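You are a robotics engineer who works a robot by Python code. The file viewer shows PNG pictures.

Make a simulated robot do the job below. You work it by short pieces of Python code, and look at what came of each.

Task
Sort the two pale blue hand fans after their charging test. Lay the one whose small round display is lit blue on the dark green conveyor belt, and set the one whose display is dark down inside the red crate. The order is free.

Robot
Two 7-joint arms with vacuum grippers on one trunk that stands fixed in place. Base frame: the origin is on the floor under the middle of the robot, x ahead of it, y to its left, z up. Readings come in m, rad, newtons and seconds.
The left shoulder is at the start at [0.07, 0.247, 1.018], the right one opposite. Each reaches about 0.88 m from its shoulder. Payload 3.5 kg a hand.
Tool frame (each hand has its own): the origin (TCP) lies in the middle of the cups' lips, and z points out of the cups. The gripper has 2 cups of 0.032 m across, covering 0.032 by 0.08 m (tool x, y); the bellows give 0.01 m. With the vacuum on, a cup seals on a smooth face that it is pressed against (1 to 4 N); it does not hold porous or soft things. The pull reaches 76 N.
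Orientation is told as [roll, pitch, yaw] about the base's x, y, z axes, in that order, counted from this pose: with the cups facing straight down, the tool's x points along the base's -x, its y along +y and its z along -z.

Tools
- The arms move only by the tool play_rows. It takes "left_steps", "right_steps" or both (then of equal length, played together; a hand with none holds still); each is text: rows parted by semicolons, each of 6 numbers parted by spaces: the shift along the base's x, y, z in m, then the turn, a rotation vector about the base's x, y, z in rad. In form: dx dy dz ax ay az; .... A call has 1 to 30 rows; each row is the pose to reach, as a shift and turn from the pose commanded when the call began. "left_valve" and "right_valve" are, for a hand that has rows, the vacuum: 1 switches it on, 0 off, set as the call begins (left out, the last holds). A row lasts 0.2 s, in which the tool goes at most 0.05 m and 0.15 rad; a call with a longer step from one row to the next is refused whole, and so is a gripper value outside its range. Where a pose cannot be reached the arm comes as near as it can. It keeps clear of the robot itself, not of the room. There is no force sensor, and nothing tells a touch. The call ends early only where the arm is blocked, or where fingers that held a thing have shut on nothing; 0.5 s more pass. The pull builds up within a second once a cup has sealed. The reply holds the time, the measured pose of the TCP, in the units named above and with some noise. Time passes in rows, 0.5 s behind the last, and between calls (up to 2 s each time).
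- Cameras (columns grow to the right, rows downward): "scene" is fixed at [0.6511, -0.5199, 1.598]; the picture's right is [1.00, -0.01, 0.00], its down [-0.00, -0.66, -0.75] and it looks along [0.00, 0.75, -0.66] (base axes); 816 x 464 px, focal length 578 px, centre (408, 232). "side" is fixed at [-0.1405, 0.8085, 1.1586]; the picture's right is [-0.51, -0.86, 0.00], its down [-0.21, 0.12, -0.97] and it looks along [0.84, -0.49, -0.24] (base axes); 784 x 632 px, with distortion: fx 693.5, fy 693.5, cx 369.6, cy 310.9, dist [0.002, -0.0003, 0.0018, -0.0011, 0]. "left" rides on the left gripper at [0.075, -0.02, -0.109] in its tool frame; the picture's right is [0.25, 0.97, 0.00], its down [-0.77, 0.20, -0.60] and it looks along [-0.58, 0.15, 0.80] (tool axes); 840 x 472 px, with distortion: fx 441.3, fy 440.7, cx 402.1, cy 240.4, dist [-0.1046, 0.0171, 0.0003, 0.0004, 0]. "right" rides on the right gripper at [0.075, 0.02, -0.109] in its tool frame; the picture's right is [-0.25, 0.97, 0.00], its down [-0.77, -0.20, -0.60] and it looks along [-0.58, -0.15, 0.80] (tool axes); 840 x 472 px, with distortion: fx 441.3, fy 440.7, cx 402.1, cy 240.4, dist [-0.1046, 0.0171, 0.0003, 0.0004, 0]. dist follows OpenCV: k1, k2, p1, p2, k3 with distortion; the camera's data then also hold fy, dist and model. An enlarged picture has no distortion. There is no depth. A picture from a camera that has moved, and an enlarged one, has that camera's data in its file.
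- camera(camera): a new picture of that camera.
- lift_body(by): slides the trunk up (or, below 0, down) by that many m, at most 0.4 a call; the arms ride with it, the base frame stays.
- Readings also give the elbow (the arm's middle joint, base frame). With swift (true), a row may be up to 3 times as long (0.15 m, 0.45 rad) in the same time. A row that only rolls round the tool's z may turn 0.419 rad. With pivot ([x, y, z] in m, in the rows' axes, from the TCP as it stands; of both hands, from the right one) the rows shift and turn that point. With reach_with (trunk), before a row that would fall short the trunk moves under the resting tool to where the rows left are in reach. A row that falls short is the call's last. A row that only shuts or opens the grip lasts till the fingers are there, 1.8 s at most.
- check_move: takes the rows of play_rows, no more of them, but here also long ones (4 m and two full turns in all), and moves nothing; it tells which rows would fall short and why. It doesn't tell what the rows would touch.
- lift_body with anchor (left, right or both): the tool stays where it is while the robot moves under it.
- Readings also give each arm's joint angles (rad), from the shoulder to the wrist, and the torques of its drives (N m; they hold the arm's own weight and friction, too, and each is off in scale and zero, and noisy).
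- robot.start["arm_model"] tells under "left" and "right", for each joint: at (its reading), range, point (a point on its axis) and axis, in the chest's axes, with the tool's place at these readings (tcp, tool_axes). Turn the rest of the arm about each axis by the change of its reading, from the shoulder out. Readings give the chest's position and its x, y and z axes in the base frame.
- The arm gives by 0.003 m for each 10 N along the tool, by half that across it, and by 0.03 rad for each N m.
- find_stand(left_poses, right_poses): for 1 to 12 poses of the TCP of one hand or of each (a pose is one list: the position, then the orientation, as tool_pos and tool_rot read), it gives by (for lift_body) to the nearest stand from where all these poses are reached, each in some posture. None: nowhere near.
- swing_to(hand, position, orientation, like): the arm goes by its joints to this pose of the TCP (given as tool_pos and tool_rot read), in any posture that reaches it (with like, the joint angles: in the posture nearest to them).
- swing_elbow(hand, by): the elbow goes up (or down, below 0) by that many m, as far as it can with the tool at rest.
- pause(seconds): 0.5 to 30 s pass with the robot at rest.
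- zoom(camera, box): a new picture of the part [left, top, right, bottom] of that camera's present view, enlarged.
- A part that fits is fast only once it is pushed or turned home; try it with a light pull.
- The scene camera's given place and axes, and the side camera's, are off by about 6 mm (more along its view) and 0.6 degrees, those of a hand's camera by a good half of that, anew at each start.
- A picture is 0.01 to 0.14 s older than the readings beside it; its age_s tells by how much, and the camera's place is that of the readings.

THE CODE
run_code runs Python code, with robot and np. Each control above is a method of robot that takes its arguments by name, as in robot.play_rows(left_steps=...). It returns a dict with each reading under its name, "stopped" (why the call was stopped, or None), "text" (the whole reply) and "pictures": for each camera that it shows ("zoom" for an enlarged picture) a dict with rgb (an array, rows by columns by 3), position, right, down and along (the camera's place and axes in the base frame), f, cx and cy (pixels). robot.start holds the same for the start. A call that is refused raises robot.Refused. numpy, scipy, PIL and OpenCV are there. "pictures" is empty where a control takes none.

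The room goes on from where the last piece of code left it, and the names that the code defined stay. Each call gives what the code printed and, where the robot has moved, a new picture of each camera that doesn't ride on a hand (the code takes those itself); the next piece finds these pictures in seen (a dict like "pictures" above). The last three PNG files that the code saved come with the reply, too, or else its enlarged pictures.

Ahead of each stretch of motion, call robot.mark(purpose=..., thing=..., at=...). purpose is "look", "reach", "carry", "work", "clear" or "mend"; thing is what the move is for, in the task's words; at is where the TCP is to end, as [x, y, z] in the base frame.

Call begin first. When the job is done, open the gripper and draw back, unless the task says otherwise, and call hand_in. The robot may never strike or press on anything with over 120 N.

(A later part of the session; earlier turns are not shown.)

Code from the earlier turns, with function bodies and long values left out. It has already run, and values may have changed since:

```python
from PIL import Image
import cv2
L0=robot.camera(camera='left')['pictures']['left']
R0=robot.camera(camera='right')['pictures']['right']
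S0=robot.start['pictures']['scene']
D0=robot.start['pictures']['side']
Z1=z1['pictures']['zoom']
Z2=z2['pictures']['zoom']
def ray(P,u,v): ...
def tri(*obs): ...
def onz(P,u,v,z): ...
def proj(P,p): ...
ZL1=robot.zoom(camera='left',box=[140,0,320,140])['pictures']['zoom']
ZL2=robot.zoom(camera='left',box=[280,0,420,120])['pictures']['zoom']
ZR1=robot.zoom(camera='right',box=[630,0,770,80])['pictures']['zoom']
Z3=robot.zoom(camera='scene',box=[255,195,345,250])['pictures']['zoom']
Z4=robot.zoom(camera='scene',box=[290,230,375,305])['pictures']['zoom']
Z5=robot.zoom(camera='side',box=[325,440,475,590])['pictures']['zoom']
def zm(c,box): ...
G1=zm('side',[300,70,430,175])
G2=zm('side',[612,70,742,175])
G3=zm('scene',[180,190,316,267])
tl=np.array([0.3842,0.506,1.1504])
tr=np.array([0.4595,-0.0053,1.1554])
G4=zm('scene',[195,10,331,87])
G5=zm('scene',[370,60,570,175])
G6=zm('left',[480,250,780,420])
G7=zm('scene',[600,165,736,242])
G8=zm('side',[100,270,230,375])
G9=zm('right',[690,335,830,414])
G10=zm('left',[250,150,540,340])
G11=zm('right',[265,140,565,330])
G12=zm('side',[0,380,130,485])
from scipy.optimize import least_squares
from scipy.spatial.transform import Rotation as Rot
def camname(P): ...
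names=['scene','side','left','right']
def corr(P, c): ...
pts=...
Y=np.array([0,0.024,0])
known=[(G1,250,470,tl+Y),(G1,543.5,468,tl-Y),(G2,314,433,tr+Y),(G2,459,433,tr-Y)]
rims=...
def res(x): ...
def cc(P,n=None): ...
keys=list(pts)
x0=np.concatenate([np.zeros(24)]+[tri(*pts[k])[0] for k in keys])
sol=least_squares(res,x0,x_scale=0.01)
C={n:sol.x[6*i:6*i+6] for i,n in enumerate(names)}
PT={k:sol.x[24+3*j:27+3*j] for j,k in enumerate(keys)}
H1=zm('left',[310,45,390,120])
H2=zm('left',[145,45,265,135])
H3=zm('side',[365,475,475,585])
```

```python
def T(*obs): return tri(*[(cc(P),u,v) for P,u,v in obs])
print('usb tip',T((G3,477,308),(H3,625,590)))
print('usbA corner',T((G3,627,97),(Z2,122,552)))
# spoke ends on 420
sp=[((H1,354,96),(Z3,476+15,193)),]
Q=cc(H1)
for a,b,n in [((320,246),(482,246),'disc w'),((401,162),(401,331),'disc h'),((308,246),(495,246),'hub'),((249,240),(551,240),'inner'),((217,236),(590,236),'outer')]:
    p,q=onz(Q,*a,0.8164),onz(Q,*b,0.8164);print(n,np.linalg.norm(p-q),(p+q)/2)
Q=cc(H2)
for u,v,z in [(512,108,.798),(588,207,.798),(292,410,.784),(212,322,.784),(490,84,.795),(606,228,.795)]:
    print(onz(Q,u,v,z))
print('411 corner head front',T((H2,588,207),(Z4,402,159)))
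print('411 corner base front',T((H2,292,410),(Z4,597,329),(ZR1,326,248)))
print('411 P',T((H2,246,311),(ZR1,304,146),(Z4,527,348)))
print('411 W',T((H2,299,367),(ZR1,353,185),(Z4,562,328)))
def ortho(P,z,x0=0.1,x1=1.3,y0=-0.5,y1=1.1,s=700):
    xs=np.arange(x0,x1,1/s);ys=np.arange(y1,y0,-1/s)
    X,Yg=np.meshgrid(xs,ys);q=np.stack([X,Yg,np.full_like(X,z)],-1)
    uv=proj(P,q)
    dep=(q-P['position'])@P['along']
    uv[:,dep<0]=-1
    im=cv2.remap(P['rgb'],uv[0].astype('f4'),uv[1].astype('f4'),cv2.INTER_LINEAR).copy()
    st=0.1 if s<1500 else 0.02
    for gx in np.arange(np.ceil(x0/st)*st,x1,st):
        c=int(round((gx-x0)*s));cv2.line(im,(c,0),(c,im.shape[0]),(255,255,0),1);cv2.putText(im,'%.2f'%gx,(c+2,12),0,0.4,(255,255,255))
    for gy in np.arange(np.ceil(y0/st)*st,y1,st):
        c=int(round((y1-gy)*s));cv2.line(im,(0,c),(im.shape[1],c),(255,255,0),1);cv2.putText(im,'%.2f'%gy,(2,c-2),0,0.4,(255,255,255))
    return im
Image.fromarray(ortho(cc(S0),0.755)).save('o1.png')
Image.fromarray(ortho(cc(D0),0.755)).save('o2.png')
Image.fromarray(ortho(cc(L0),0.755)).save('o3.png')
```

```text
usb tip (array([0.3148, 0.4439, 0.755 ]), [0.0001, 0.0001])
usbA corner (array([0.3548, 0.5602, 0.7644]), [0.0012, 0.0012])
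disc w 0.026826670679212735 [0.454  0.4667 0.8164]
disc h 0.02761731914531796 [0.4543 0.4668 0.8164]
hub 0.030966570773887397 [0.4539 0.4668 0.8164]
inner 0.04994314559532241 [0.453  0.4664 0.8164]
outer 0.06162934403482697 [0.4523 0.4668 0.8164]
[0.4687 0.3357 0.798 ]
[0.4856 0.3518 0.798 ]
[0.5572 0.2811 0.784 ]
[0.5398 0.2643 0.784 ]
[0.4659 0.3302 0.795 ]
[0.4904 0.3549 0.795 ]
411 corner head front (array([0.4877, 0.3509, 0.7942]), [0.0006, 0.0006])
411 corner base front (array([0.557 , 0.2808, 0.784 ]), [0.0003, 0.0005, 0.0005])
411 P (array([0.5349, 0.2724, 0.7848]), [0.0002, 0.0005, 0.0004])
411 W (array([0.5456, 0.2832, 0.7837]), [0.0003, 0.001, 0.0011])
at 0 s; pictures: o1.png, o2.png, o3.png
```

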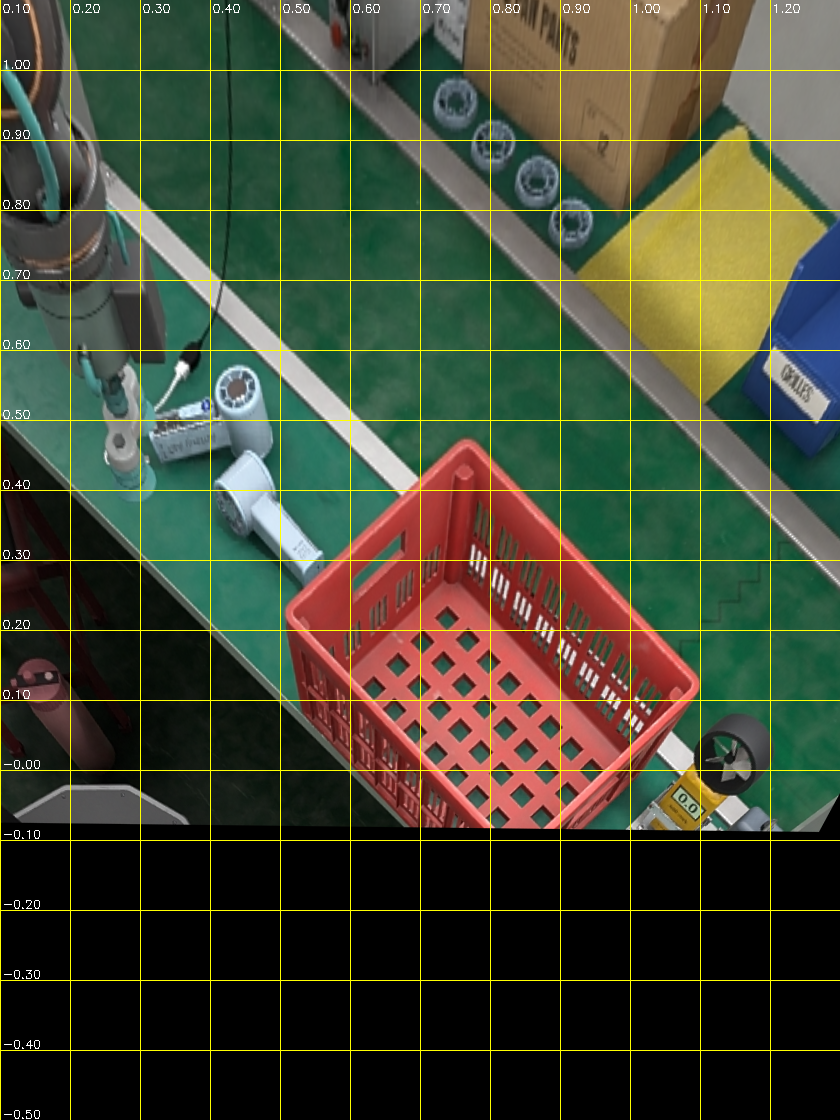

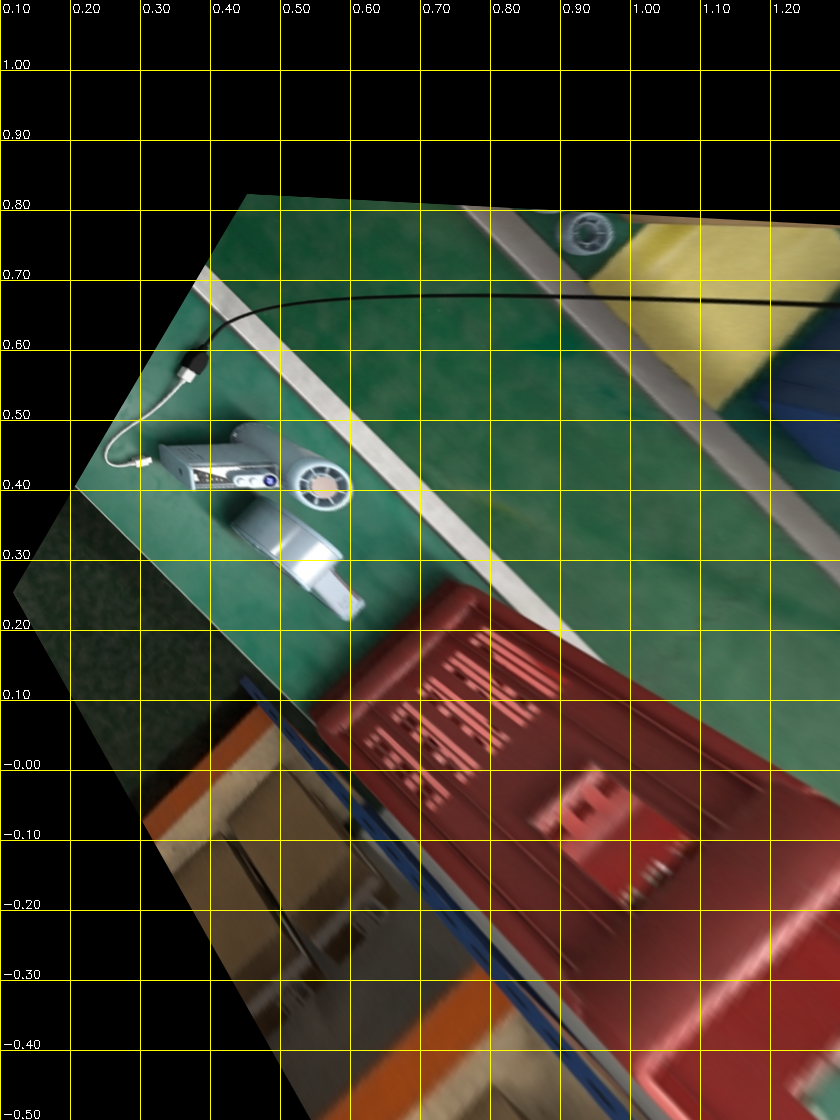

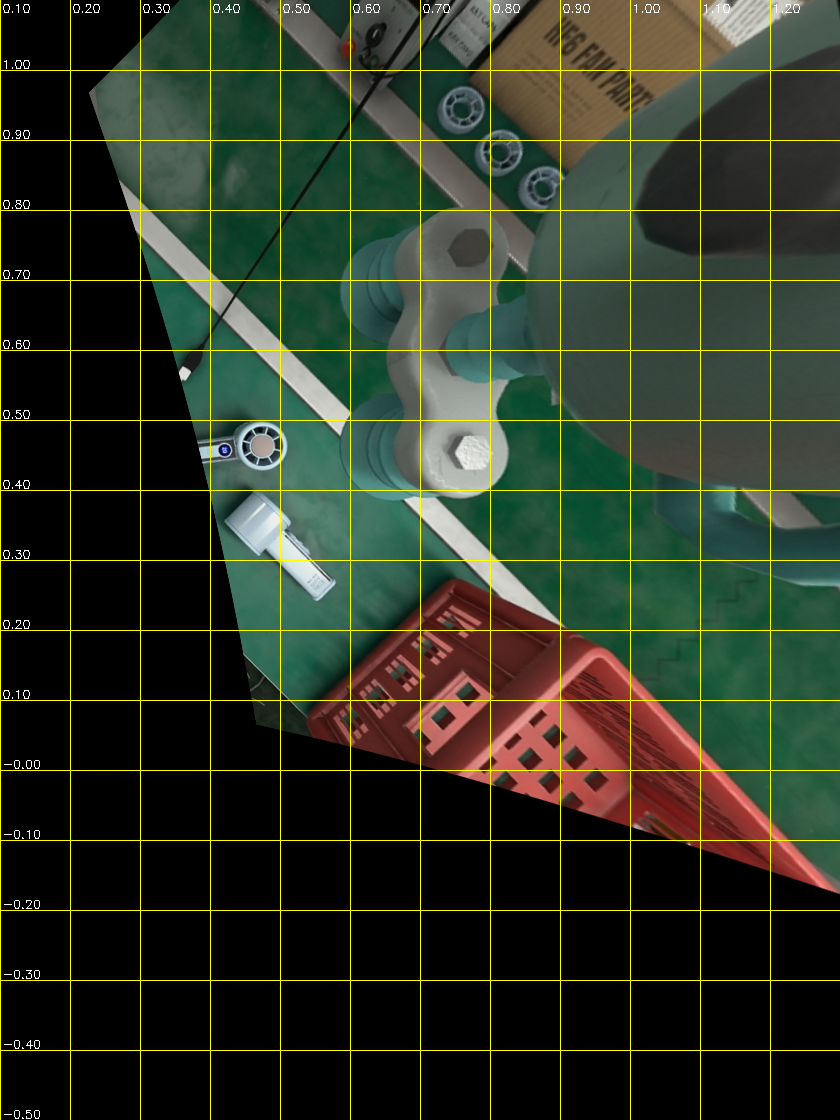

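```python
print('crate rim far-left',T((S0,461,234),(D0,381,301),(R0,724,250),(L0,131,319)))
print('crate rim near-left',T((S0,342,316),(D0,573,313),(R0,527,103)))
print('crate rim far-right',T((S0,656,354),(D0,431,260)))
for uv in [(461,234),(342,316),(656,354)]: print(onz(cc(S0),*uv,0.92))
print(onz(cc(D0),574,266,0.92))
# cable: intersect side-rays with scene curve
sc=np.array([(300,197),(312,186),(322,168),(329,145),(334,115),(337,80),(338,40),(338,0)],float)
tt=np.linspace(0,len(sc)-1,400);scs=np.stack([np.interp(tt,range(len(sc)),sc[:,i]) for i in (0,1)],1)
for uv in [(240,585),(200,567),(150,518),(100,432),(60,335),(30,245),(0,135)]:
    best=min(((T((D0,*uv),(S0,*s))) for s in scs),key=lambda a:a[1][0]);print(uv,best)
K1=zm('scene',[325,215,675,464])
K2=zm('side',[360,240,600,430])
K3=zm('side',[0,0,460,320])
```

```text
crate rim far-left (array([0.7445, 0.2724, 0.9184]), [0.0008, 0.0018, 0.0018, 0.0042])
crate rim near-left (array([0.5379, 0.0785, 0.9166]), [0.004, 0.0016, 0.004])
crate rim far-right (array([ 1.0059, -0.0055,  0.9195]), [0.0023, 0.0023])
[0.7436 0.2698 0.92  ]
[0.5423 0.0764 0.92  ]
[ 1.0077 -0.0034  0.92  ]
[ 0.8    -0.1994  0.92  ]
(240, 585) (array([0.4017, 0.6301, 0.7604]), [0.0, 0.0])
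(200, 567) (array([0.4221, 0.6601, 0.7774]), [0.0, 0.0])
(150, 518) (array([0.447 , 0.6957, 0.8253]), [0.0002, 0.0002])
(100, 432) (array([0.4691, 0.7275, 0.9073]), [0.0001, 0.0001])
(60, 335) (array([0.4831, 0.7496, 0.9957]), [0.0, 0.0])
(30, 245) (array([0.4906, 0.7641, 1.0731]), [0.0003, 0.0003])
(0, 135) (array([0.4976, 0.7757, 1.161 ]), [0.0003, 0.0003])
at 0 s; pictures: 027_zoom.png, 028_zoom.png, 029_zoom.png
```

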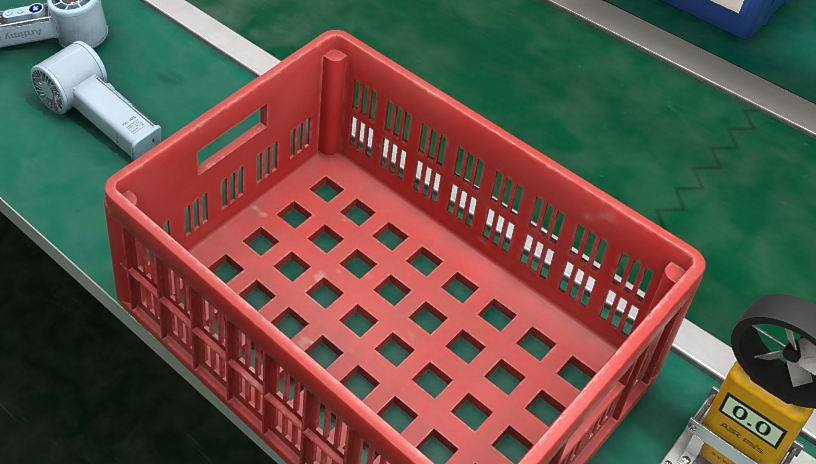

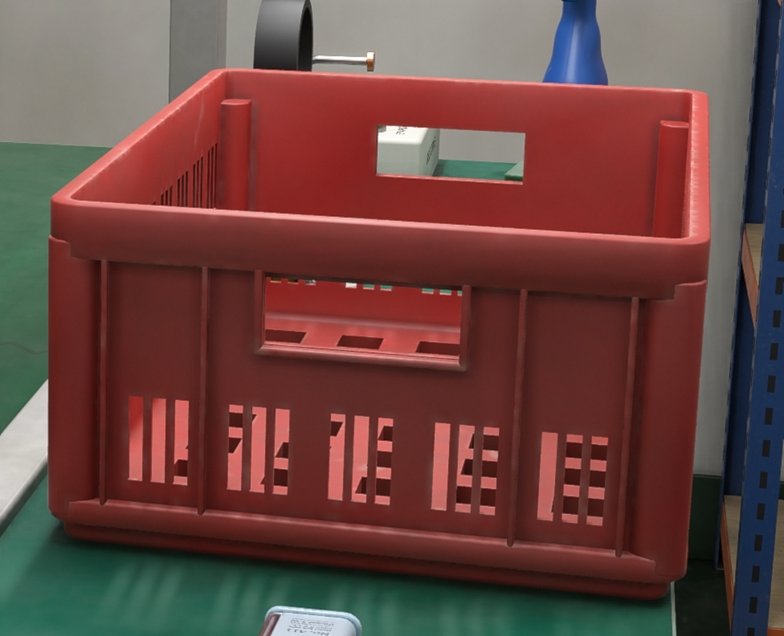

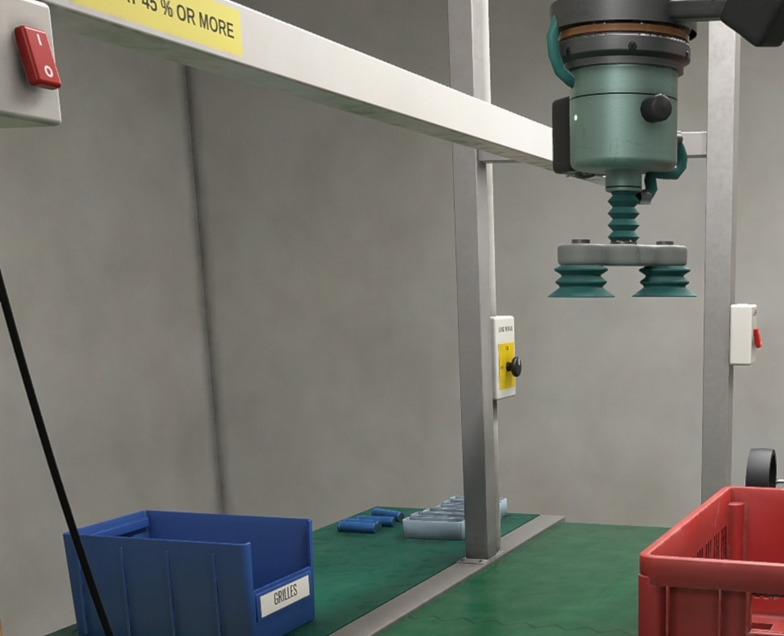

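```python
def plane(P,a,b):
    o,d1=ray(cc(P),*a);_,d2=ray(cc(P),*b);n=np.cross(d1,d2);n/=np.linalg.norm(n);return n,n@o
n,c=plane(K3,(62,30),(552,170))
for uv in [(660,2),(815,50)]:
    o,d=ray(cc(S0),*uv);print('beam',o+d*(c-n@o)/(n@d))
M1=zm('scene',[600,255,736,345])
M2=zm('right',[560,320,700,399])
M3=zm('right',[500,100,700,270])
```

```text
beam [1.0313 0.3589 1.3011]
beam [1.1758 0.1899 1.2964]
at 0 s; pictures: 030_zoom.png, 031_zoom.png, 032_zoom.png
```

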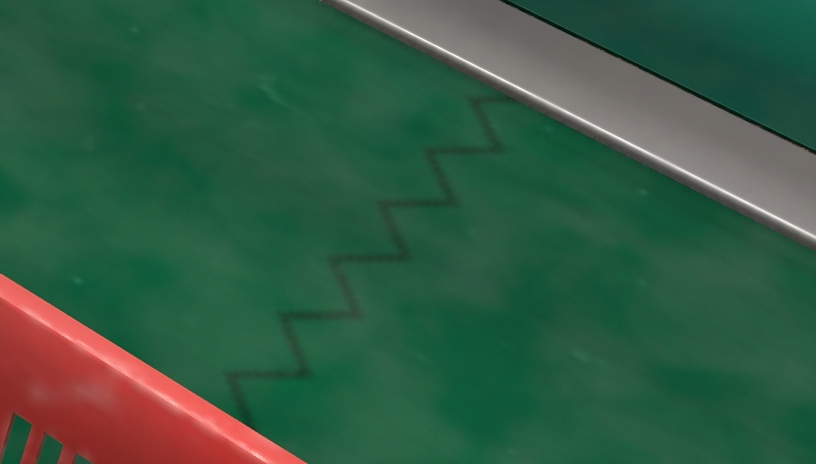

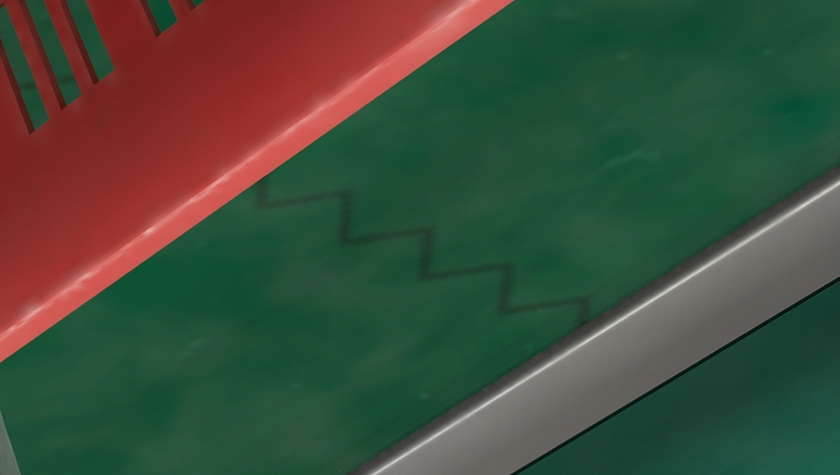

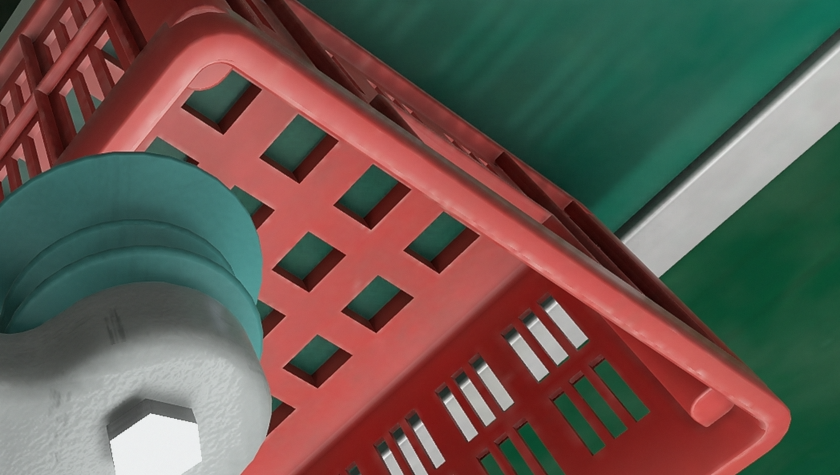

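```python
for a,b in [((474,101),(587,299)),((502,150),(504,312)),((430,153),(510,266)),((381,204),(430,230)),((333,260),(348,192))]:
    print('belt',T((M1,*a),(M2,*b)))
for a,b in [((343,188),(439,272)),((375,212),(376,333)),((358,226),(342,310)),((407,236),(316,387)),((341,238),(308,292))]:
    print('floor',T((K1,*a),(M3,*b)))
print(robot.check_move.__doc__)
import inspect
print([m for m in dir(robot) if not m.startswith('_')])
```

```text
belt (array([1.215 , 0.3276, 0.7515]), [0.0002, 0.0002])
belt (array([1.216 , 0.2999, 0.7514]), [0.0, 0.0])
belt (array([1.1872, 0.2991, 0.7516]), [0.0004, 0.0004])
belt (array([1.1575, 0.2704, 0.7527]), [0.0001, 0.0001])
belt (array([1.1299, 0.2424, 0.7518]), [0.0001, 0.0001])
floor (array([0.7542, 0.208 , 0.7656]), [0.0005, 0.0005])
floor (array([0.7842, 0.1771, 0.765 ]), [0.0001, 0.0001])
floor (array([0.7657, 0.1605, 0.7639]), [0.0002, 0.0002])
floor (array([0.8123, 0.1458, 0.7653]), [0.0001, 0.0001])
floor (array([0.7473, 0.1429, 0.7676]), [0.0003, 0.0003])
None
['Refused', 'start']
at 0 s; pictures: none, as the robot has not moved
```

```python
a=[(354,96),(467,112),(541,206),(532,319),(449,389),(341,376),(266,287),(270,172)]
b=np.array([(222,63),(291,72),(336,105),(325,141),(268,160),(198,153),(155,120),(166,83)])
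c=np.array([(540,107),(611,96),(663,118),(666,160),(617,199),(546,211),(493,190),(492,147)])
SP=[]
for uv in a:
    p=onz(cc(H1),*uv,0.814)
    bb=b[np.argmin(np.linalg.norm(b-proj(cc(Z5),p),axis=1))];c2=c[np.argmin(np.linalg.norm(c-proj(cc(Z3),p),axis=1))]
    r=T((H1,*uv),(Z5,*bb),(Z3,*c2));print(r);SP.append(r[0])
SP=np.array(SP);m=SP.mean(0);n420=np.linalg.svd(SP-m)[2][2];n420*=np.sign(n420[2]);print(m,n420,np.degrees(np.arccos(n420[2])))
N1=zm('scene',[60,20,330,280])
N2=zm('side',[280,0,480,160])
N3=zm('side',[600,0,784,150])
```

```text
(array([0.4336, 0.4551, 0.8126]), [0.0002, 0.0005, 0.0004])
(array([0.4313, 0.473 , 0.8129]), [0.0, 0.0006, 0.0006])
(array([0.4421, 0.4875, 0.8142]), [0.0004, 0.0002, 0.0002])
(array([0.4605, 0.4898, 0.8157]), [0.0004, 0.0004, 0.0002])
(array([0.4754, 0.4786, 0.8168]), [0.0004, 0.0005, 0.0002])
(array([0.4778, 0.4605, 0.8171]), [0.0002, 0.0004, 0.0003])
(array([0.4665, 0.4461, 0.8158]), [0.0001, 0.0003, 0.0003])
(array([0.4483, 0.4437, 0.8139]), [0.0002, 0.0005, 0.0004])
[0.4545 0.4668 0.8149] [-0.093  -0.0145  0.9956] 5.398568888535484
at 0 s; pictures: 033_zoom.png, 034_zoom.png, 035_zoom.png
```

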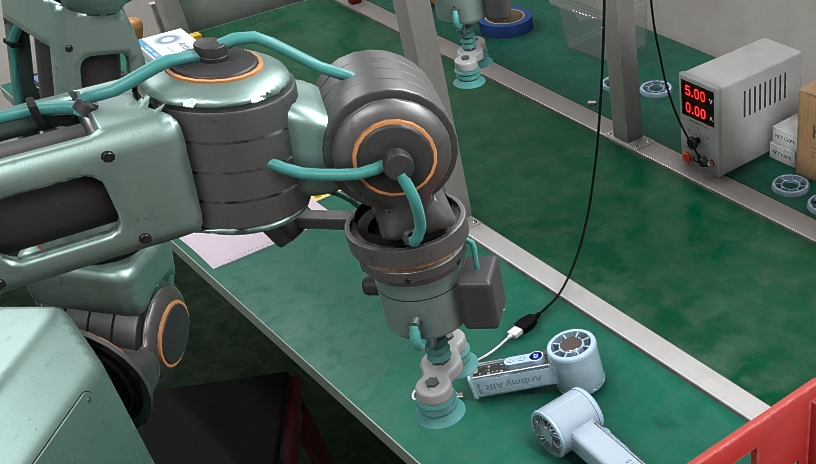

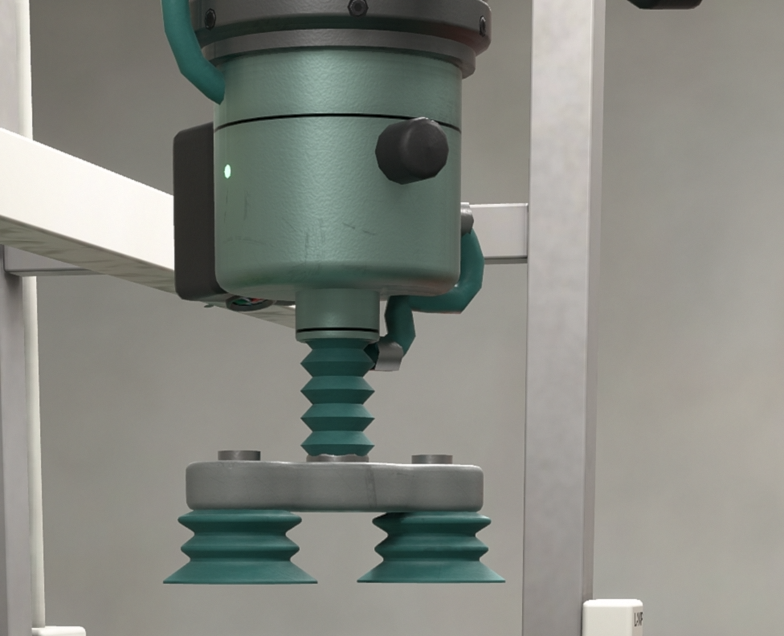

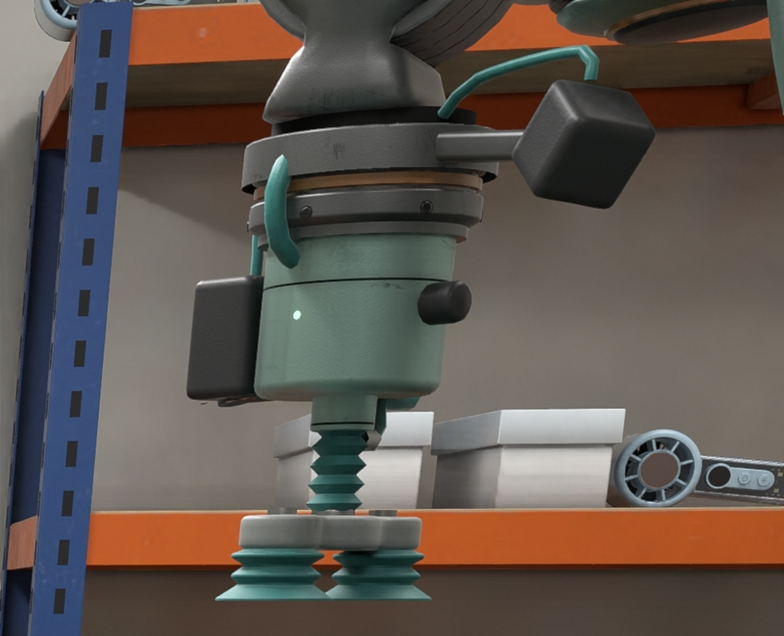

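```python
R0m=np.diag([-1.,1,-1])
def tiltR(n,yaw):
    n=np.array(n,float);n/=np.linalg.norm(n)
    ax=np.cross([0,0,1],n);s=np.linalg.norm(ax)
    return Rot.from_rotvec(ax/s*np.arcsin(s))*Rot.from_euler('z',yaw,degrees=True)
cmd={'p':np.array([0.3842,0.506,1.1504]),'R':Rot.identity()}
def rows(poses):
    return '; '.join(' '.join('%.5f'%v for v in np.r_[p-cmd['p'],(R*cmd['R'].inv()).as_rotvec()]) for p,R in poses)
def play(poses,**k):
    r=robot.play_rows(left_steps=rows(poses),**k)
    cmd['p'],cmd['R']=np.array(poses[-1][0]),poses[-1][1]
    print(r['text']);print('cmd',cmd['p'],cmd['R'].as_euler('xyz'))
    return r
Rz=lambda d:Rot.from_euler('z',d,degrees=True)
n411=np.array([.703*.104,-.711*.104,.9946]);g411=np.array([.5124,.3084,.7893]);R411=tiltR(n411,44.7)
Rc=Rz(89)*R411;pc=np.array([.718,.124,.8030])
test=[(g411+.06*n411,R411),(g411,R411),(g411+[0.02,0,.2],Rz(30)*R411),(pc+[-.01,0,.2],Rc),(pc+[0,0,.1],Rc),(pc,Rc)]
print(robot.check_move(left_steps=rows(test))['text'])
AM=robot.start['arm_model']['left']
def fk(q,chest=np.array([0,0,1.018])):
    R=Rot.identity();t=np.zeros(3);out=[]
    for i in range(7):
        p=np.array(AM['point'][i]);a=np.array(AM['axis'][i]);out.append(R.apply(p)+t+chest)
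        Ri=Rot.from_rotvec(a*(q[i]-AM['at'][i]));t=t+R.apply(p-Ri.apply(p));R=R*Ri
    return np.array(out),R.apply(AM['tcp'])+t+chest,R
for e in (0.035,0.2,0.4,0.6):
    q=np.array(AM['at']);q[3]=e;q[4]=0;o=fk(q)[0];print(e,np.linalg.norm(o[5]-o[1]))
```

```text
every row is in reach
0.035 0.6919603230273971
0.2 0.6937337074713972
0.4 0.6895647319318793
0.6 0.6785135632941383
at 0 s; pictures: scene, side
```

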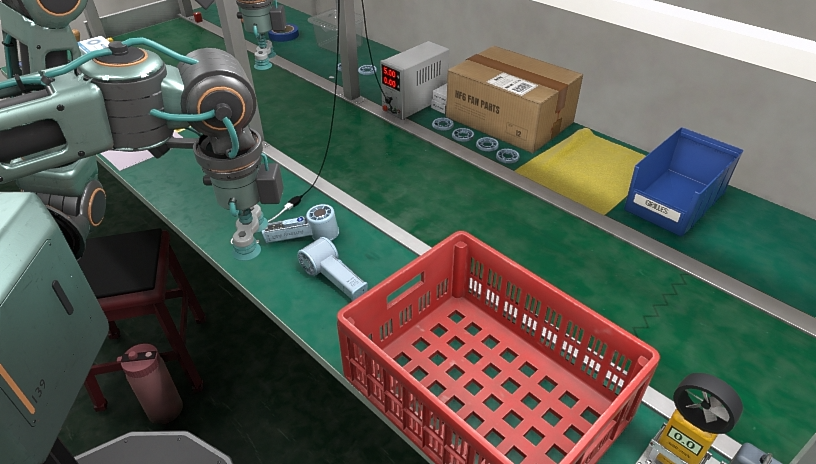

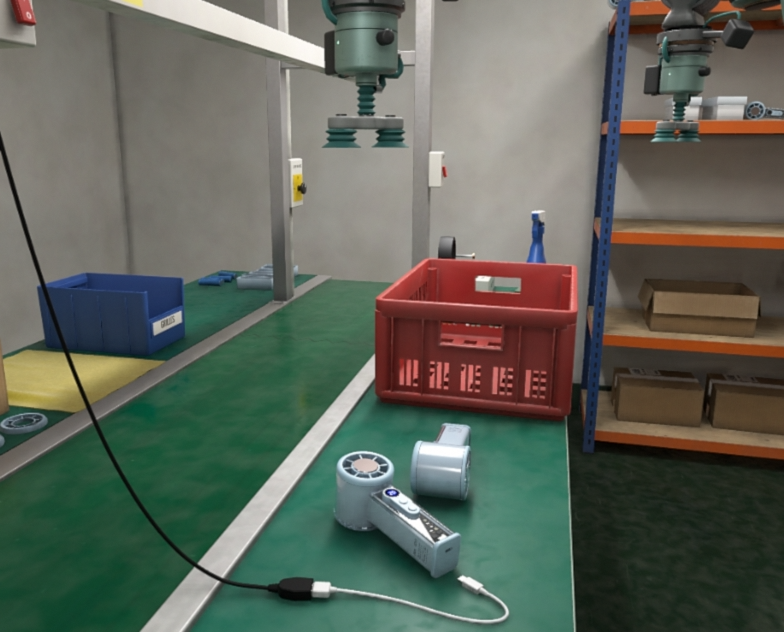

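```python
from scipy.special import comb
from scipy.spatial.transform import Slerp
def path(ctrl,R1,n,r0=0.,r1=1.):
    P=np.array([cmd['p']]+[np.array(c,float) for c in ctrl]);d=len(P)-1
    t=np.linspace(0,1,600)[:,None]
    B=sum(comb(d,i)*t**i*(1-t)**(d-i)*P[i] for i in range(d+1))
    s=np.r_[0,np.cumsum(np.linalg.norm(np.diff(B,axis=0),axis=1))];s/=s[-1]
    v=np.minimum(1,np.minimum(np.arange(n)+1,n-np.arange(n))/3.);u=np.cumsum(v)/v.sum()
    sl=Slerp([0,1],Rot.concatenate([cmd['R'],R1]))
    out=[]
    for a in u:
        b=np.clip((a-r0)/(r1-r0),0,1);b=0.6*b+0.4*(3*b*b-2*b**3)
        out.append((np.array([np.interp(a,s,B[:,i]) for i in range(3)]),sl(min(1.,b))))
    pp=[(cmd['p'],cmd['R'])]+out
    print('max step',max(np.linalg.norm(a[0]-b[0]) for a,b in zip(pp,pp[1:])),max((a[1]*b[1].inv()).magnitude() for a,b in zip(pp,pp[1:])))
    return out
pre=g411+.035*n411
robot.mark(purpose='reach',thing='hand fan with the dark display',at=g411.tolist())
r=play(path([pre+.14*n411,pre],R411,13,0,.85))
A1=robot.camera(camera='left')['pictures']['left'];Image.fromarray(A1['rgb']).save('A1.png')
```

```text
max step 0.03822484576977785 0.1007078291396057
time_s: 3.1
left_tool_pos: [0.5149, 0.3045, 0.8217]
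left_tool_rot: [0.103, -0.004, 0.782]
left_joint angles: [2.403, -0.173, -0.342, 1.862, -0.333, -0.63, 0.817]
left_joint torques: [18.98, -1.31, -2.8, -4.45, 0.11, 0.07, -0.09]
left_elbow: [0.3313, 0.1954, 1.2599]
right_tool_pos: [0.4596, -0.0055, 1.1552]
right_tool_rot: [0.0, 0.0, -0.001]
right_joint angles: [2.909, -0.129, 0.595, 1.428, 0.199, -1.447, 0.408]
right_joint torques: [12.29, 7.12, 3.0, -8.87, -0.02, -0.1, 0.01]
right_elbow: [0.1772, -0.1824, 1.3556]
left joints allow a turn about the tool's z of: [1.396, -2.443]
trunk travel left (down, up): [-0.514, 0.326]
chest position: [-0.0006, 0.0007, 1.018]
chest axes: [[1.0, 0.0, -0.0002], [0.0, 1.0, -0.0002], [0.0002, 0.0002, 1.0]]
cmd [0.515  0.3058 0.8241] [ 0.1042 -0.      0.7802]
at 3 s; pictures: scene, side, A1.png
```

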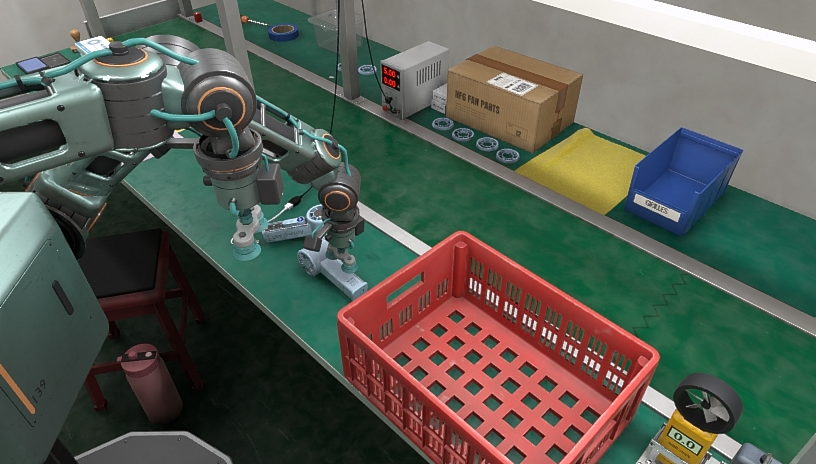

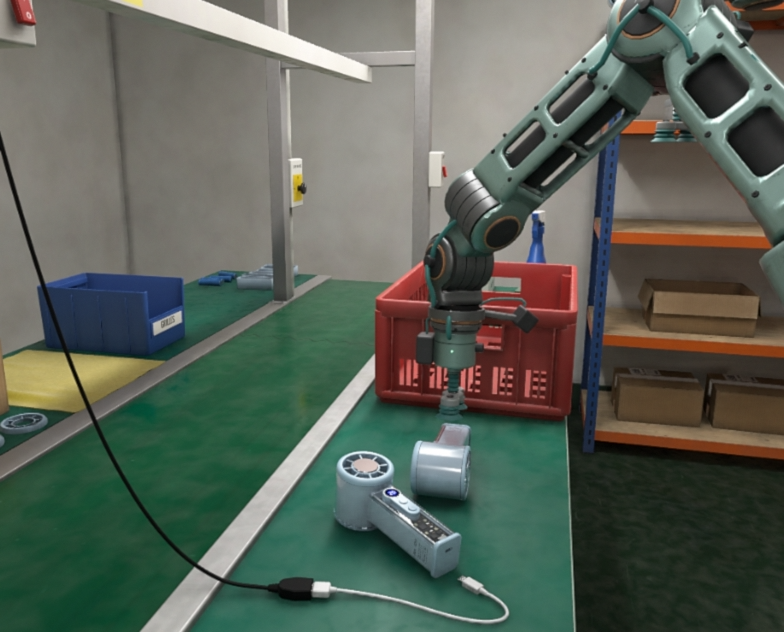

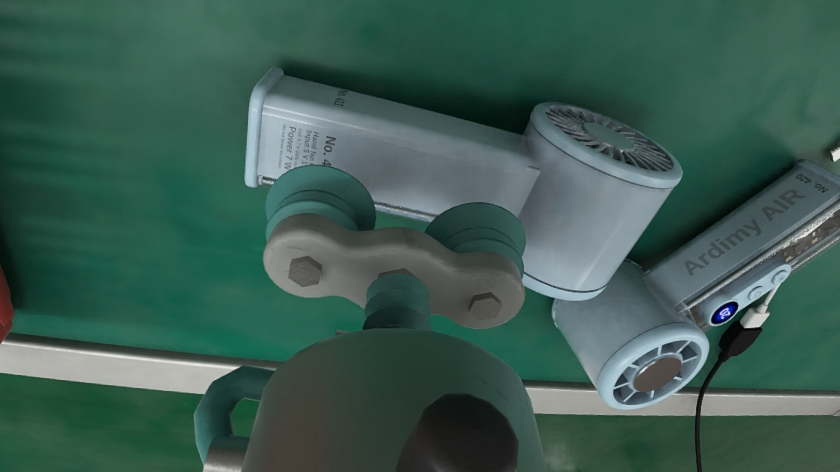

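```python
def circ(c,R,r=.016):
    return [c+R.apply([r*np.cos(a),r*np.sin(a),0]) for a in np.linspace(0,2*np.pi,48)]
def over(P,n,pl,fn):
    im=P['rgb'].copy();Q=cc(P,n)
    for col,l in pl:
        for p in l: cv2.circle(im,tuple(int(round(v)) for v in proj(Q,p)),1,col,-1)
    Image.fromarray(im).save(fn)
rr=robot.camera(camera='left');print(rr['text'])
tp=np.array(r['left_tool_pos']);tR=Rot.from_euler('xyz',r['left_tool_rot'])
pl=[((255,0,0),circ(g411+R411.apply(Y),R411)+circ(g411-R411.apply(Y),R411)),((255,255,0),circ(tp+tR.apply(Y),tR)+circ(tp-tR.apply(Y),tR)),((255,0,255),list(PT.values())+list(SP)+[np.array([0.5349, 0.2724, 0.7848])])]
A2=zm('left',[220,40,820,420]);over(A2,'left',pl,'a.png')
A3=zm('side',[385,380,515,485]);over(A3,'side',pl,'b.png')
A4=zm('scene',[275,225,411,302]);over(A4,'scene',pl,'c.png')
print(A1['position'],A2['position'])
```

```text
taken
[0.4833 0.2302 0.9275] [0.4833 0.2302 0.9275]
at 3 s; pictures: a.png, b.png, c.png
```

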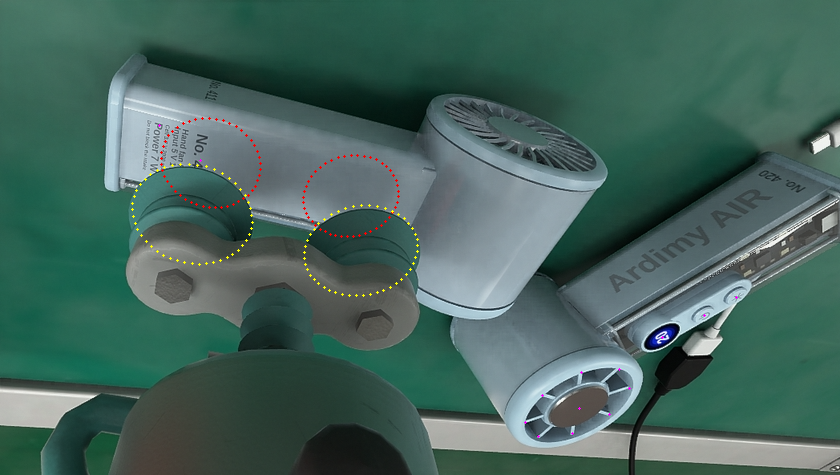

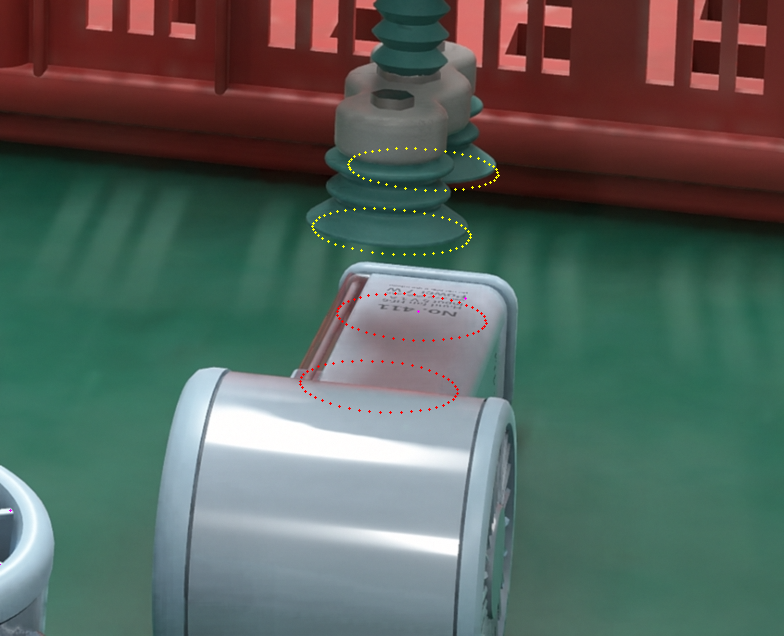

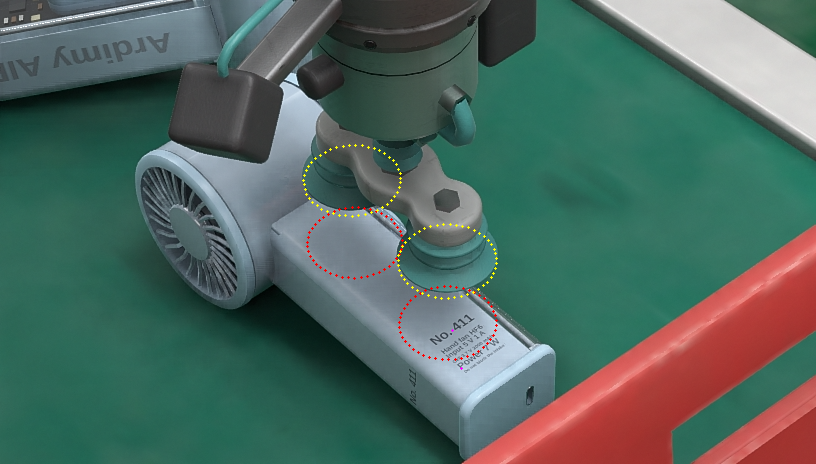

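```python
r=play([(g411+h*n411,R411) for h in (.022,.010,.002,-.002,-.0045)],left_valve=1)
A2=zm('left',[220,40,820,420]);A3=zm('side',[385,380,515,485]);A4=zm('scene',[275,225,411,302])
```

```text
time_s: 4.5
left_tool_pos: [0.5136, 0.3075, 0.7884]
left_tool_rot: [0.109, -0.002, 0.782]
left_joint angles: [2.328, -0.162, -0.339, 1.861, -0.314, -0.564, 0.806]
left_joint torques: [-21.61, 3.46, 4.91, 13.22, -0.39, -0.07, -0.05]
left_elbow: [0.347, 0.1993, 1.2383]
right_tool_pos: [0.4578, -0.0062, 1.155]
right_tool_rot: [0.0, 0.0, -0.001]
right_joint angles: [2.909, -0.129, 0.595, 1.429, 0.199, -1.445, 0.408]
right_joint torques: [12.61, 7.1, 3.06, -9.15, -0.05, -0.12, -0.01]
right_elbow: [0.1772, -0.1824, 1.3556]
left joints allow a turn about the tool's z of: [1.745, -2.443]
trunk travel left (down, up): [-0.514, 0.326]
chest position: [0.0004, -0.0002, 1.0184]
chest axes: [[1.0, -0.0001, 0.0005], [0.0001, 1.0, 0.0006], [-0.0005, -0.0006, 1.0]]
cmd [0.5121 0.3087 0.7848] [ 0.1042 -0.      0.7802]
at 5 s; pictures: scene, side, 046_zoom.png, 047_zoom.png, 048_zoom.png
```

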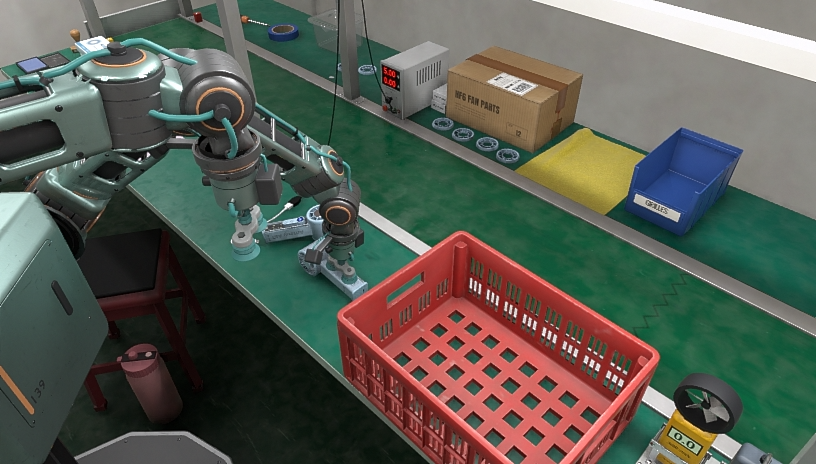

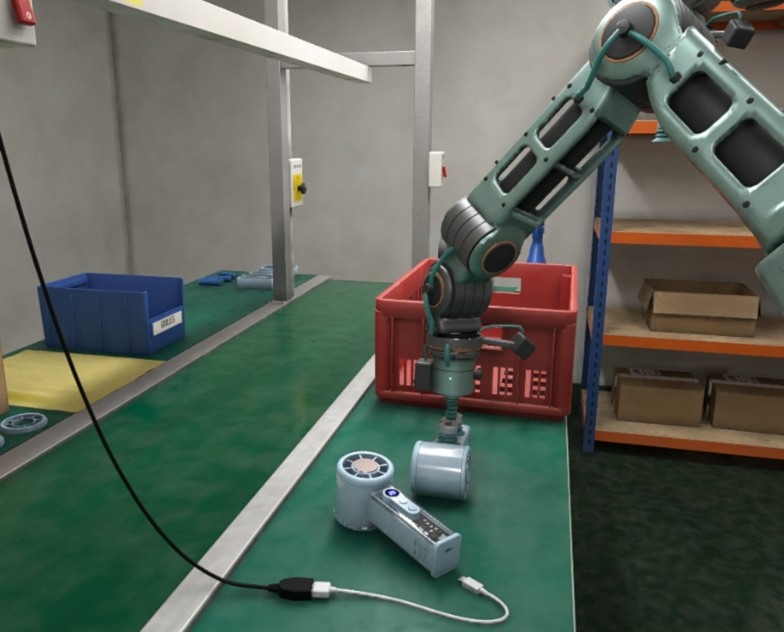

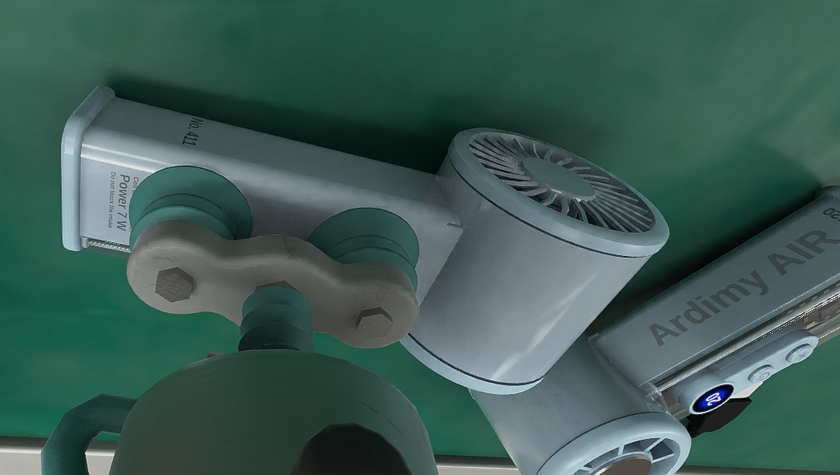

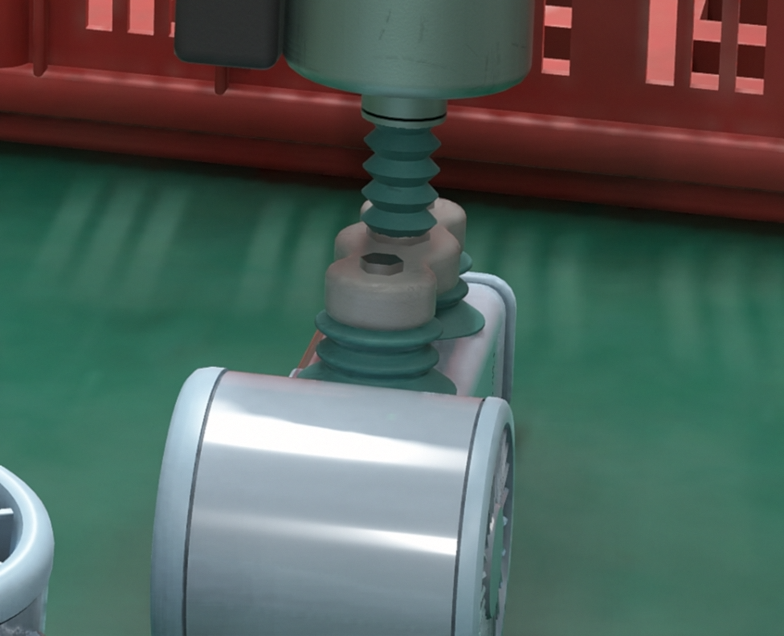

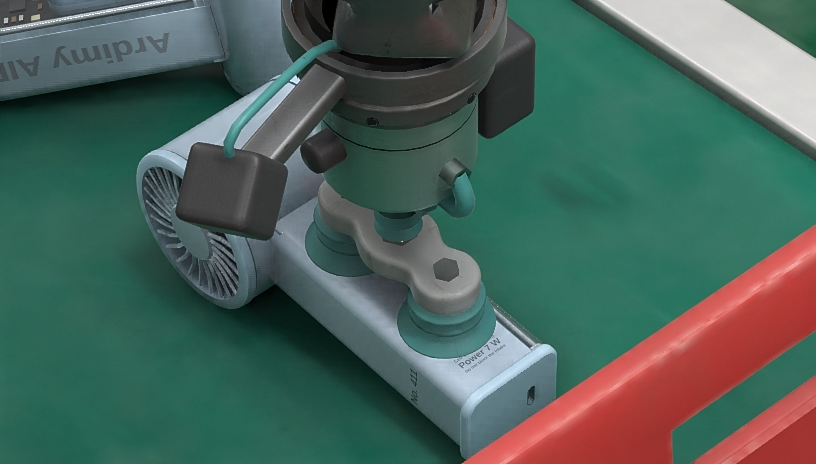

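```python
robot.mark(purpose='carry',thing='hand fan with the dark display',at=pc.tolist())
r=play([(g411+np.array([0,0,h]),R411) for h in (.002,.010,.025,.04)])
A2=zm('left',[220,40,820,420]);A3=zm('side',[365,360,535,505])
```

```text
time_s: 5.8
left_tool_pos: [0.5122, 0.3084, 0.8288]
left_tool_rot: [0.102, -0.003, 0.781]
left_joint angles: [2.416, -0.176, -0.361, 1.871, -0.354, -0.637, 0.812]
left_joint torques: [-16.37, 3.74, 3.54, 10.72, 0.05, -0.16, -0.09]
left_elbow: [0.3263, 0.1938, 1.2619]
right_tool_pos: [0.459, -0.0052, 1.1555]
right_tool_rot: [0.0, 0.0, -0.001]
right_joint angles: [2.909, -0.131, 0.595, 1.428, 0.199, -1.447, 0.408]
right_joint torques: [12.85, 7.54, 2.96, -8.73, -0.05, -0.03, -0.02]
right_elbow: [0.1772, -0.1824, 1.3556]
left joints allow a turn about the tool's z of: [1.396, -2.443]
trunk travel left (down, up): [-0.514, 0.326]
chest position: [0.0009, 0.0003, 1.0183]
chest axes: [[1.0, 0.0, -0.0001], [0.0, 1.0, 0.0001], [0.0001, -0.0001, 1.0]]
cmd [0.5124 0.3084 0.8293] [ 0.1042 -0.      0.7802]
at 6 s; pictures: scene, side, 051_zoom.png, 052_zoom.png
```

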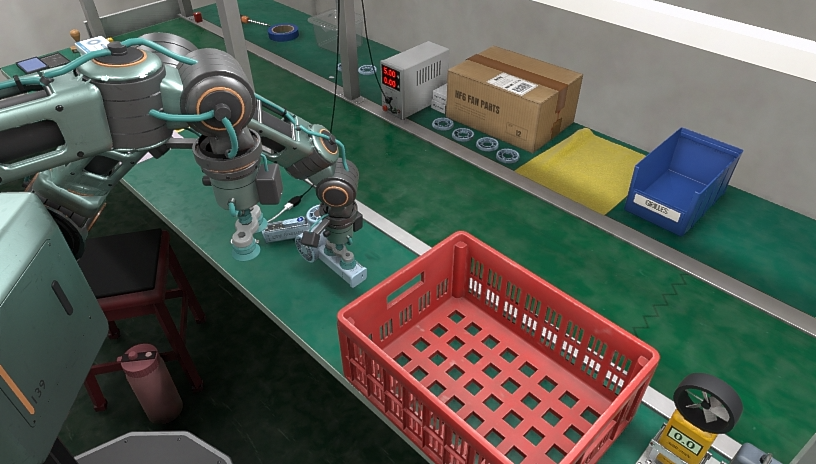

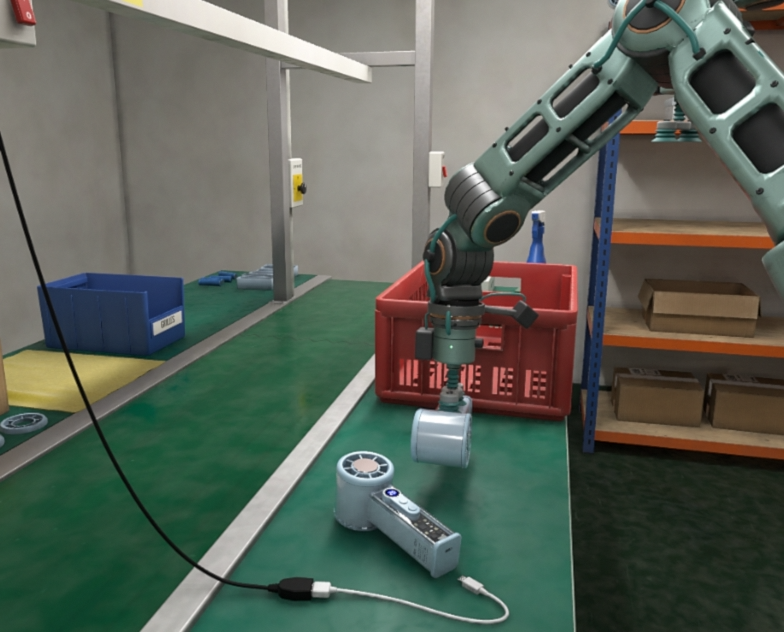

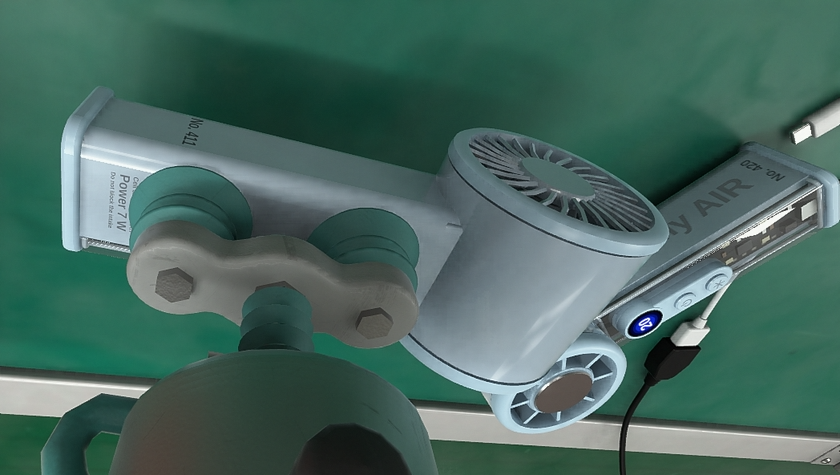

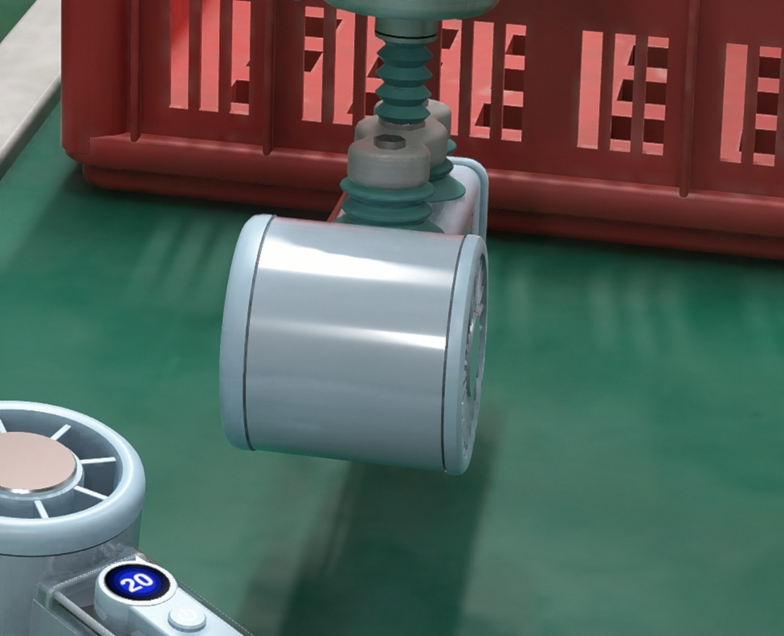

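```python
top=pc+np.array([0,0,.175])
pp=path([[.5124,.3084,1.03],[.56,.265,1.02],top+[-.01,.01,.035],top],Rc,17,0.12,.95)
for p,R in pp: print(p,round(float((p[:2]-[.542,.076])@[.688,-.726]),3),round(R.as_euler('xyz',degrees=True)[2]))
c=robot.check_move(left_steps=rows(pp));print(c['text'])
```

```text
max step 0.027231844522195583 0.14912295328017044
[0.5124 0.3084 0.8384] -0.189 45
[0.5128 0.3081 0.8565] -0.189 45
[0.5142 0.3068 0.8837] -0.187 46
[0.5171 0.3042 0.9106] -0.183 51
[0.5224 0.2994 0.9369] -0.176 57
[0.5313 0.2913 0.9613] -0.164 64
[0.5448 0.2792 0.9814] -0.146 72
[0.5621 0.2637 0.9955] -0.122 80
[0.5815 0.2464 1.0037] -0.097 89
[0.6015 0.2285 1.0077] -0.07 98
[0.6218 0.2104 1.0088] -0.043 106
[0.6421 0.1922 1.0078] -0.015 114
[0.6623 0.1742 1.005 ] 0.012 121
[0.6823 0.1563 1.0004] 0.038 127
[0.7018 0.1388 0.9931] 0.064 133
[0.7138 0.128  0.9849] 0.08 134
[0.718 0.124 0.978] 0.086 134
every row is in reach
at 6 s; pictures: scene, side
```

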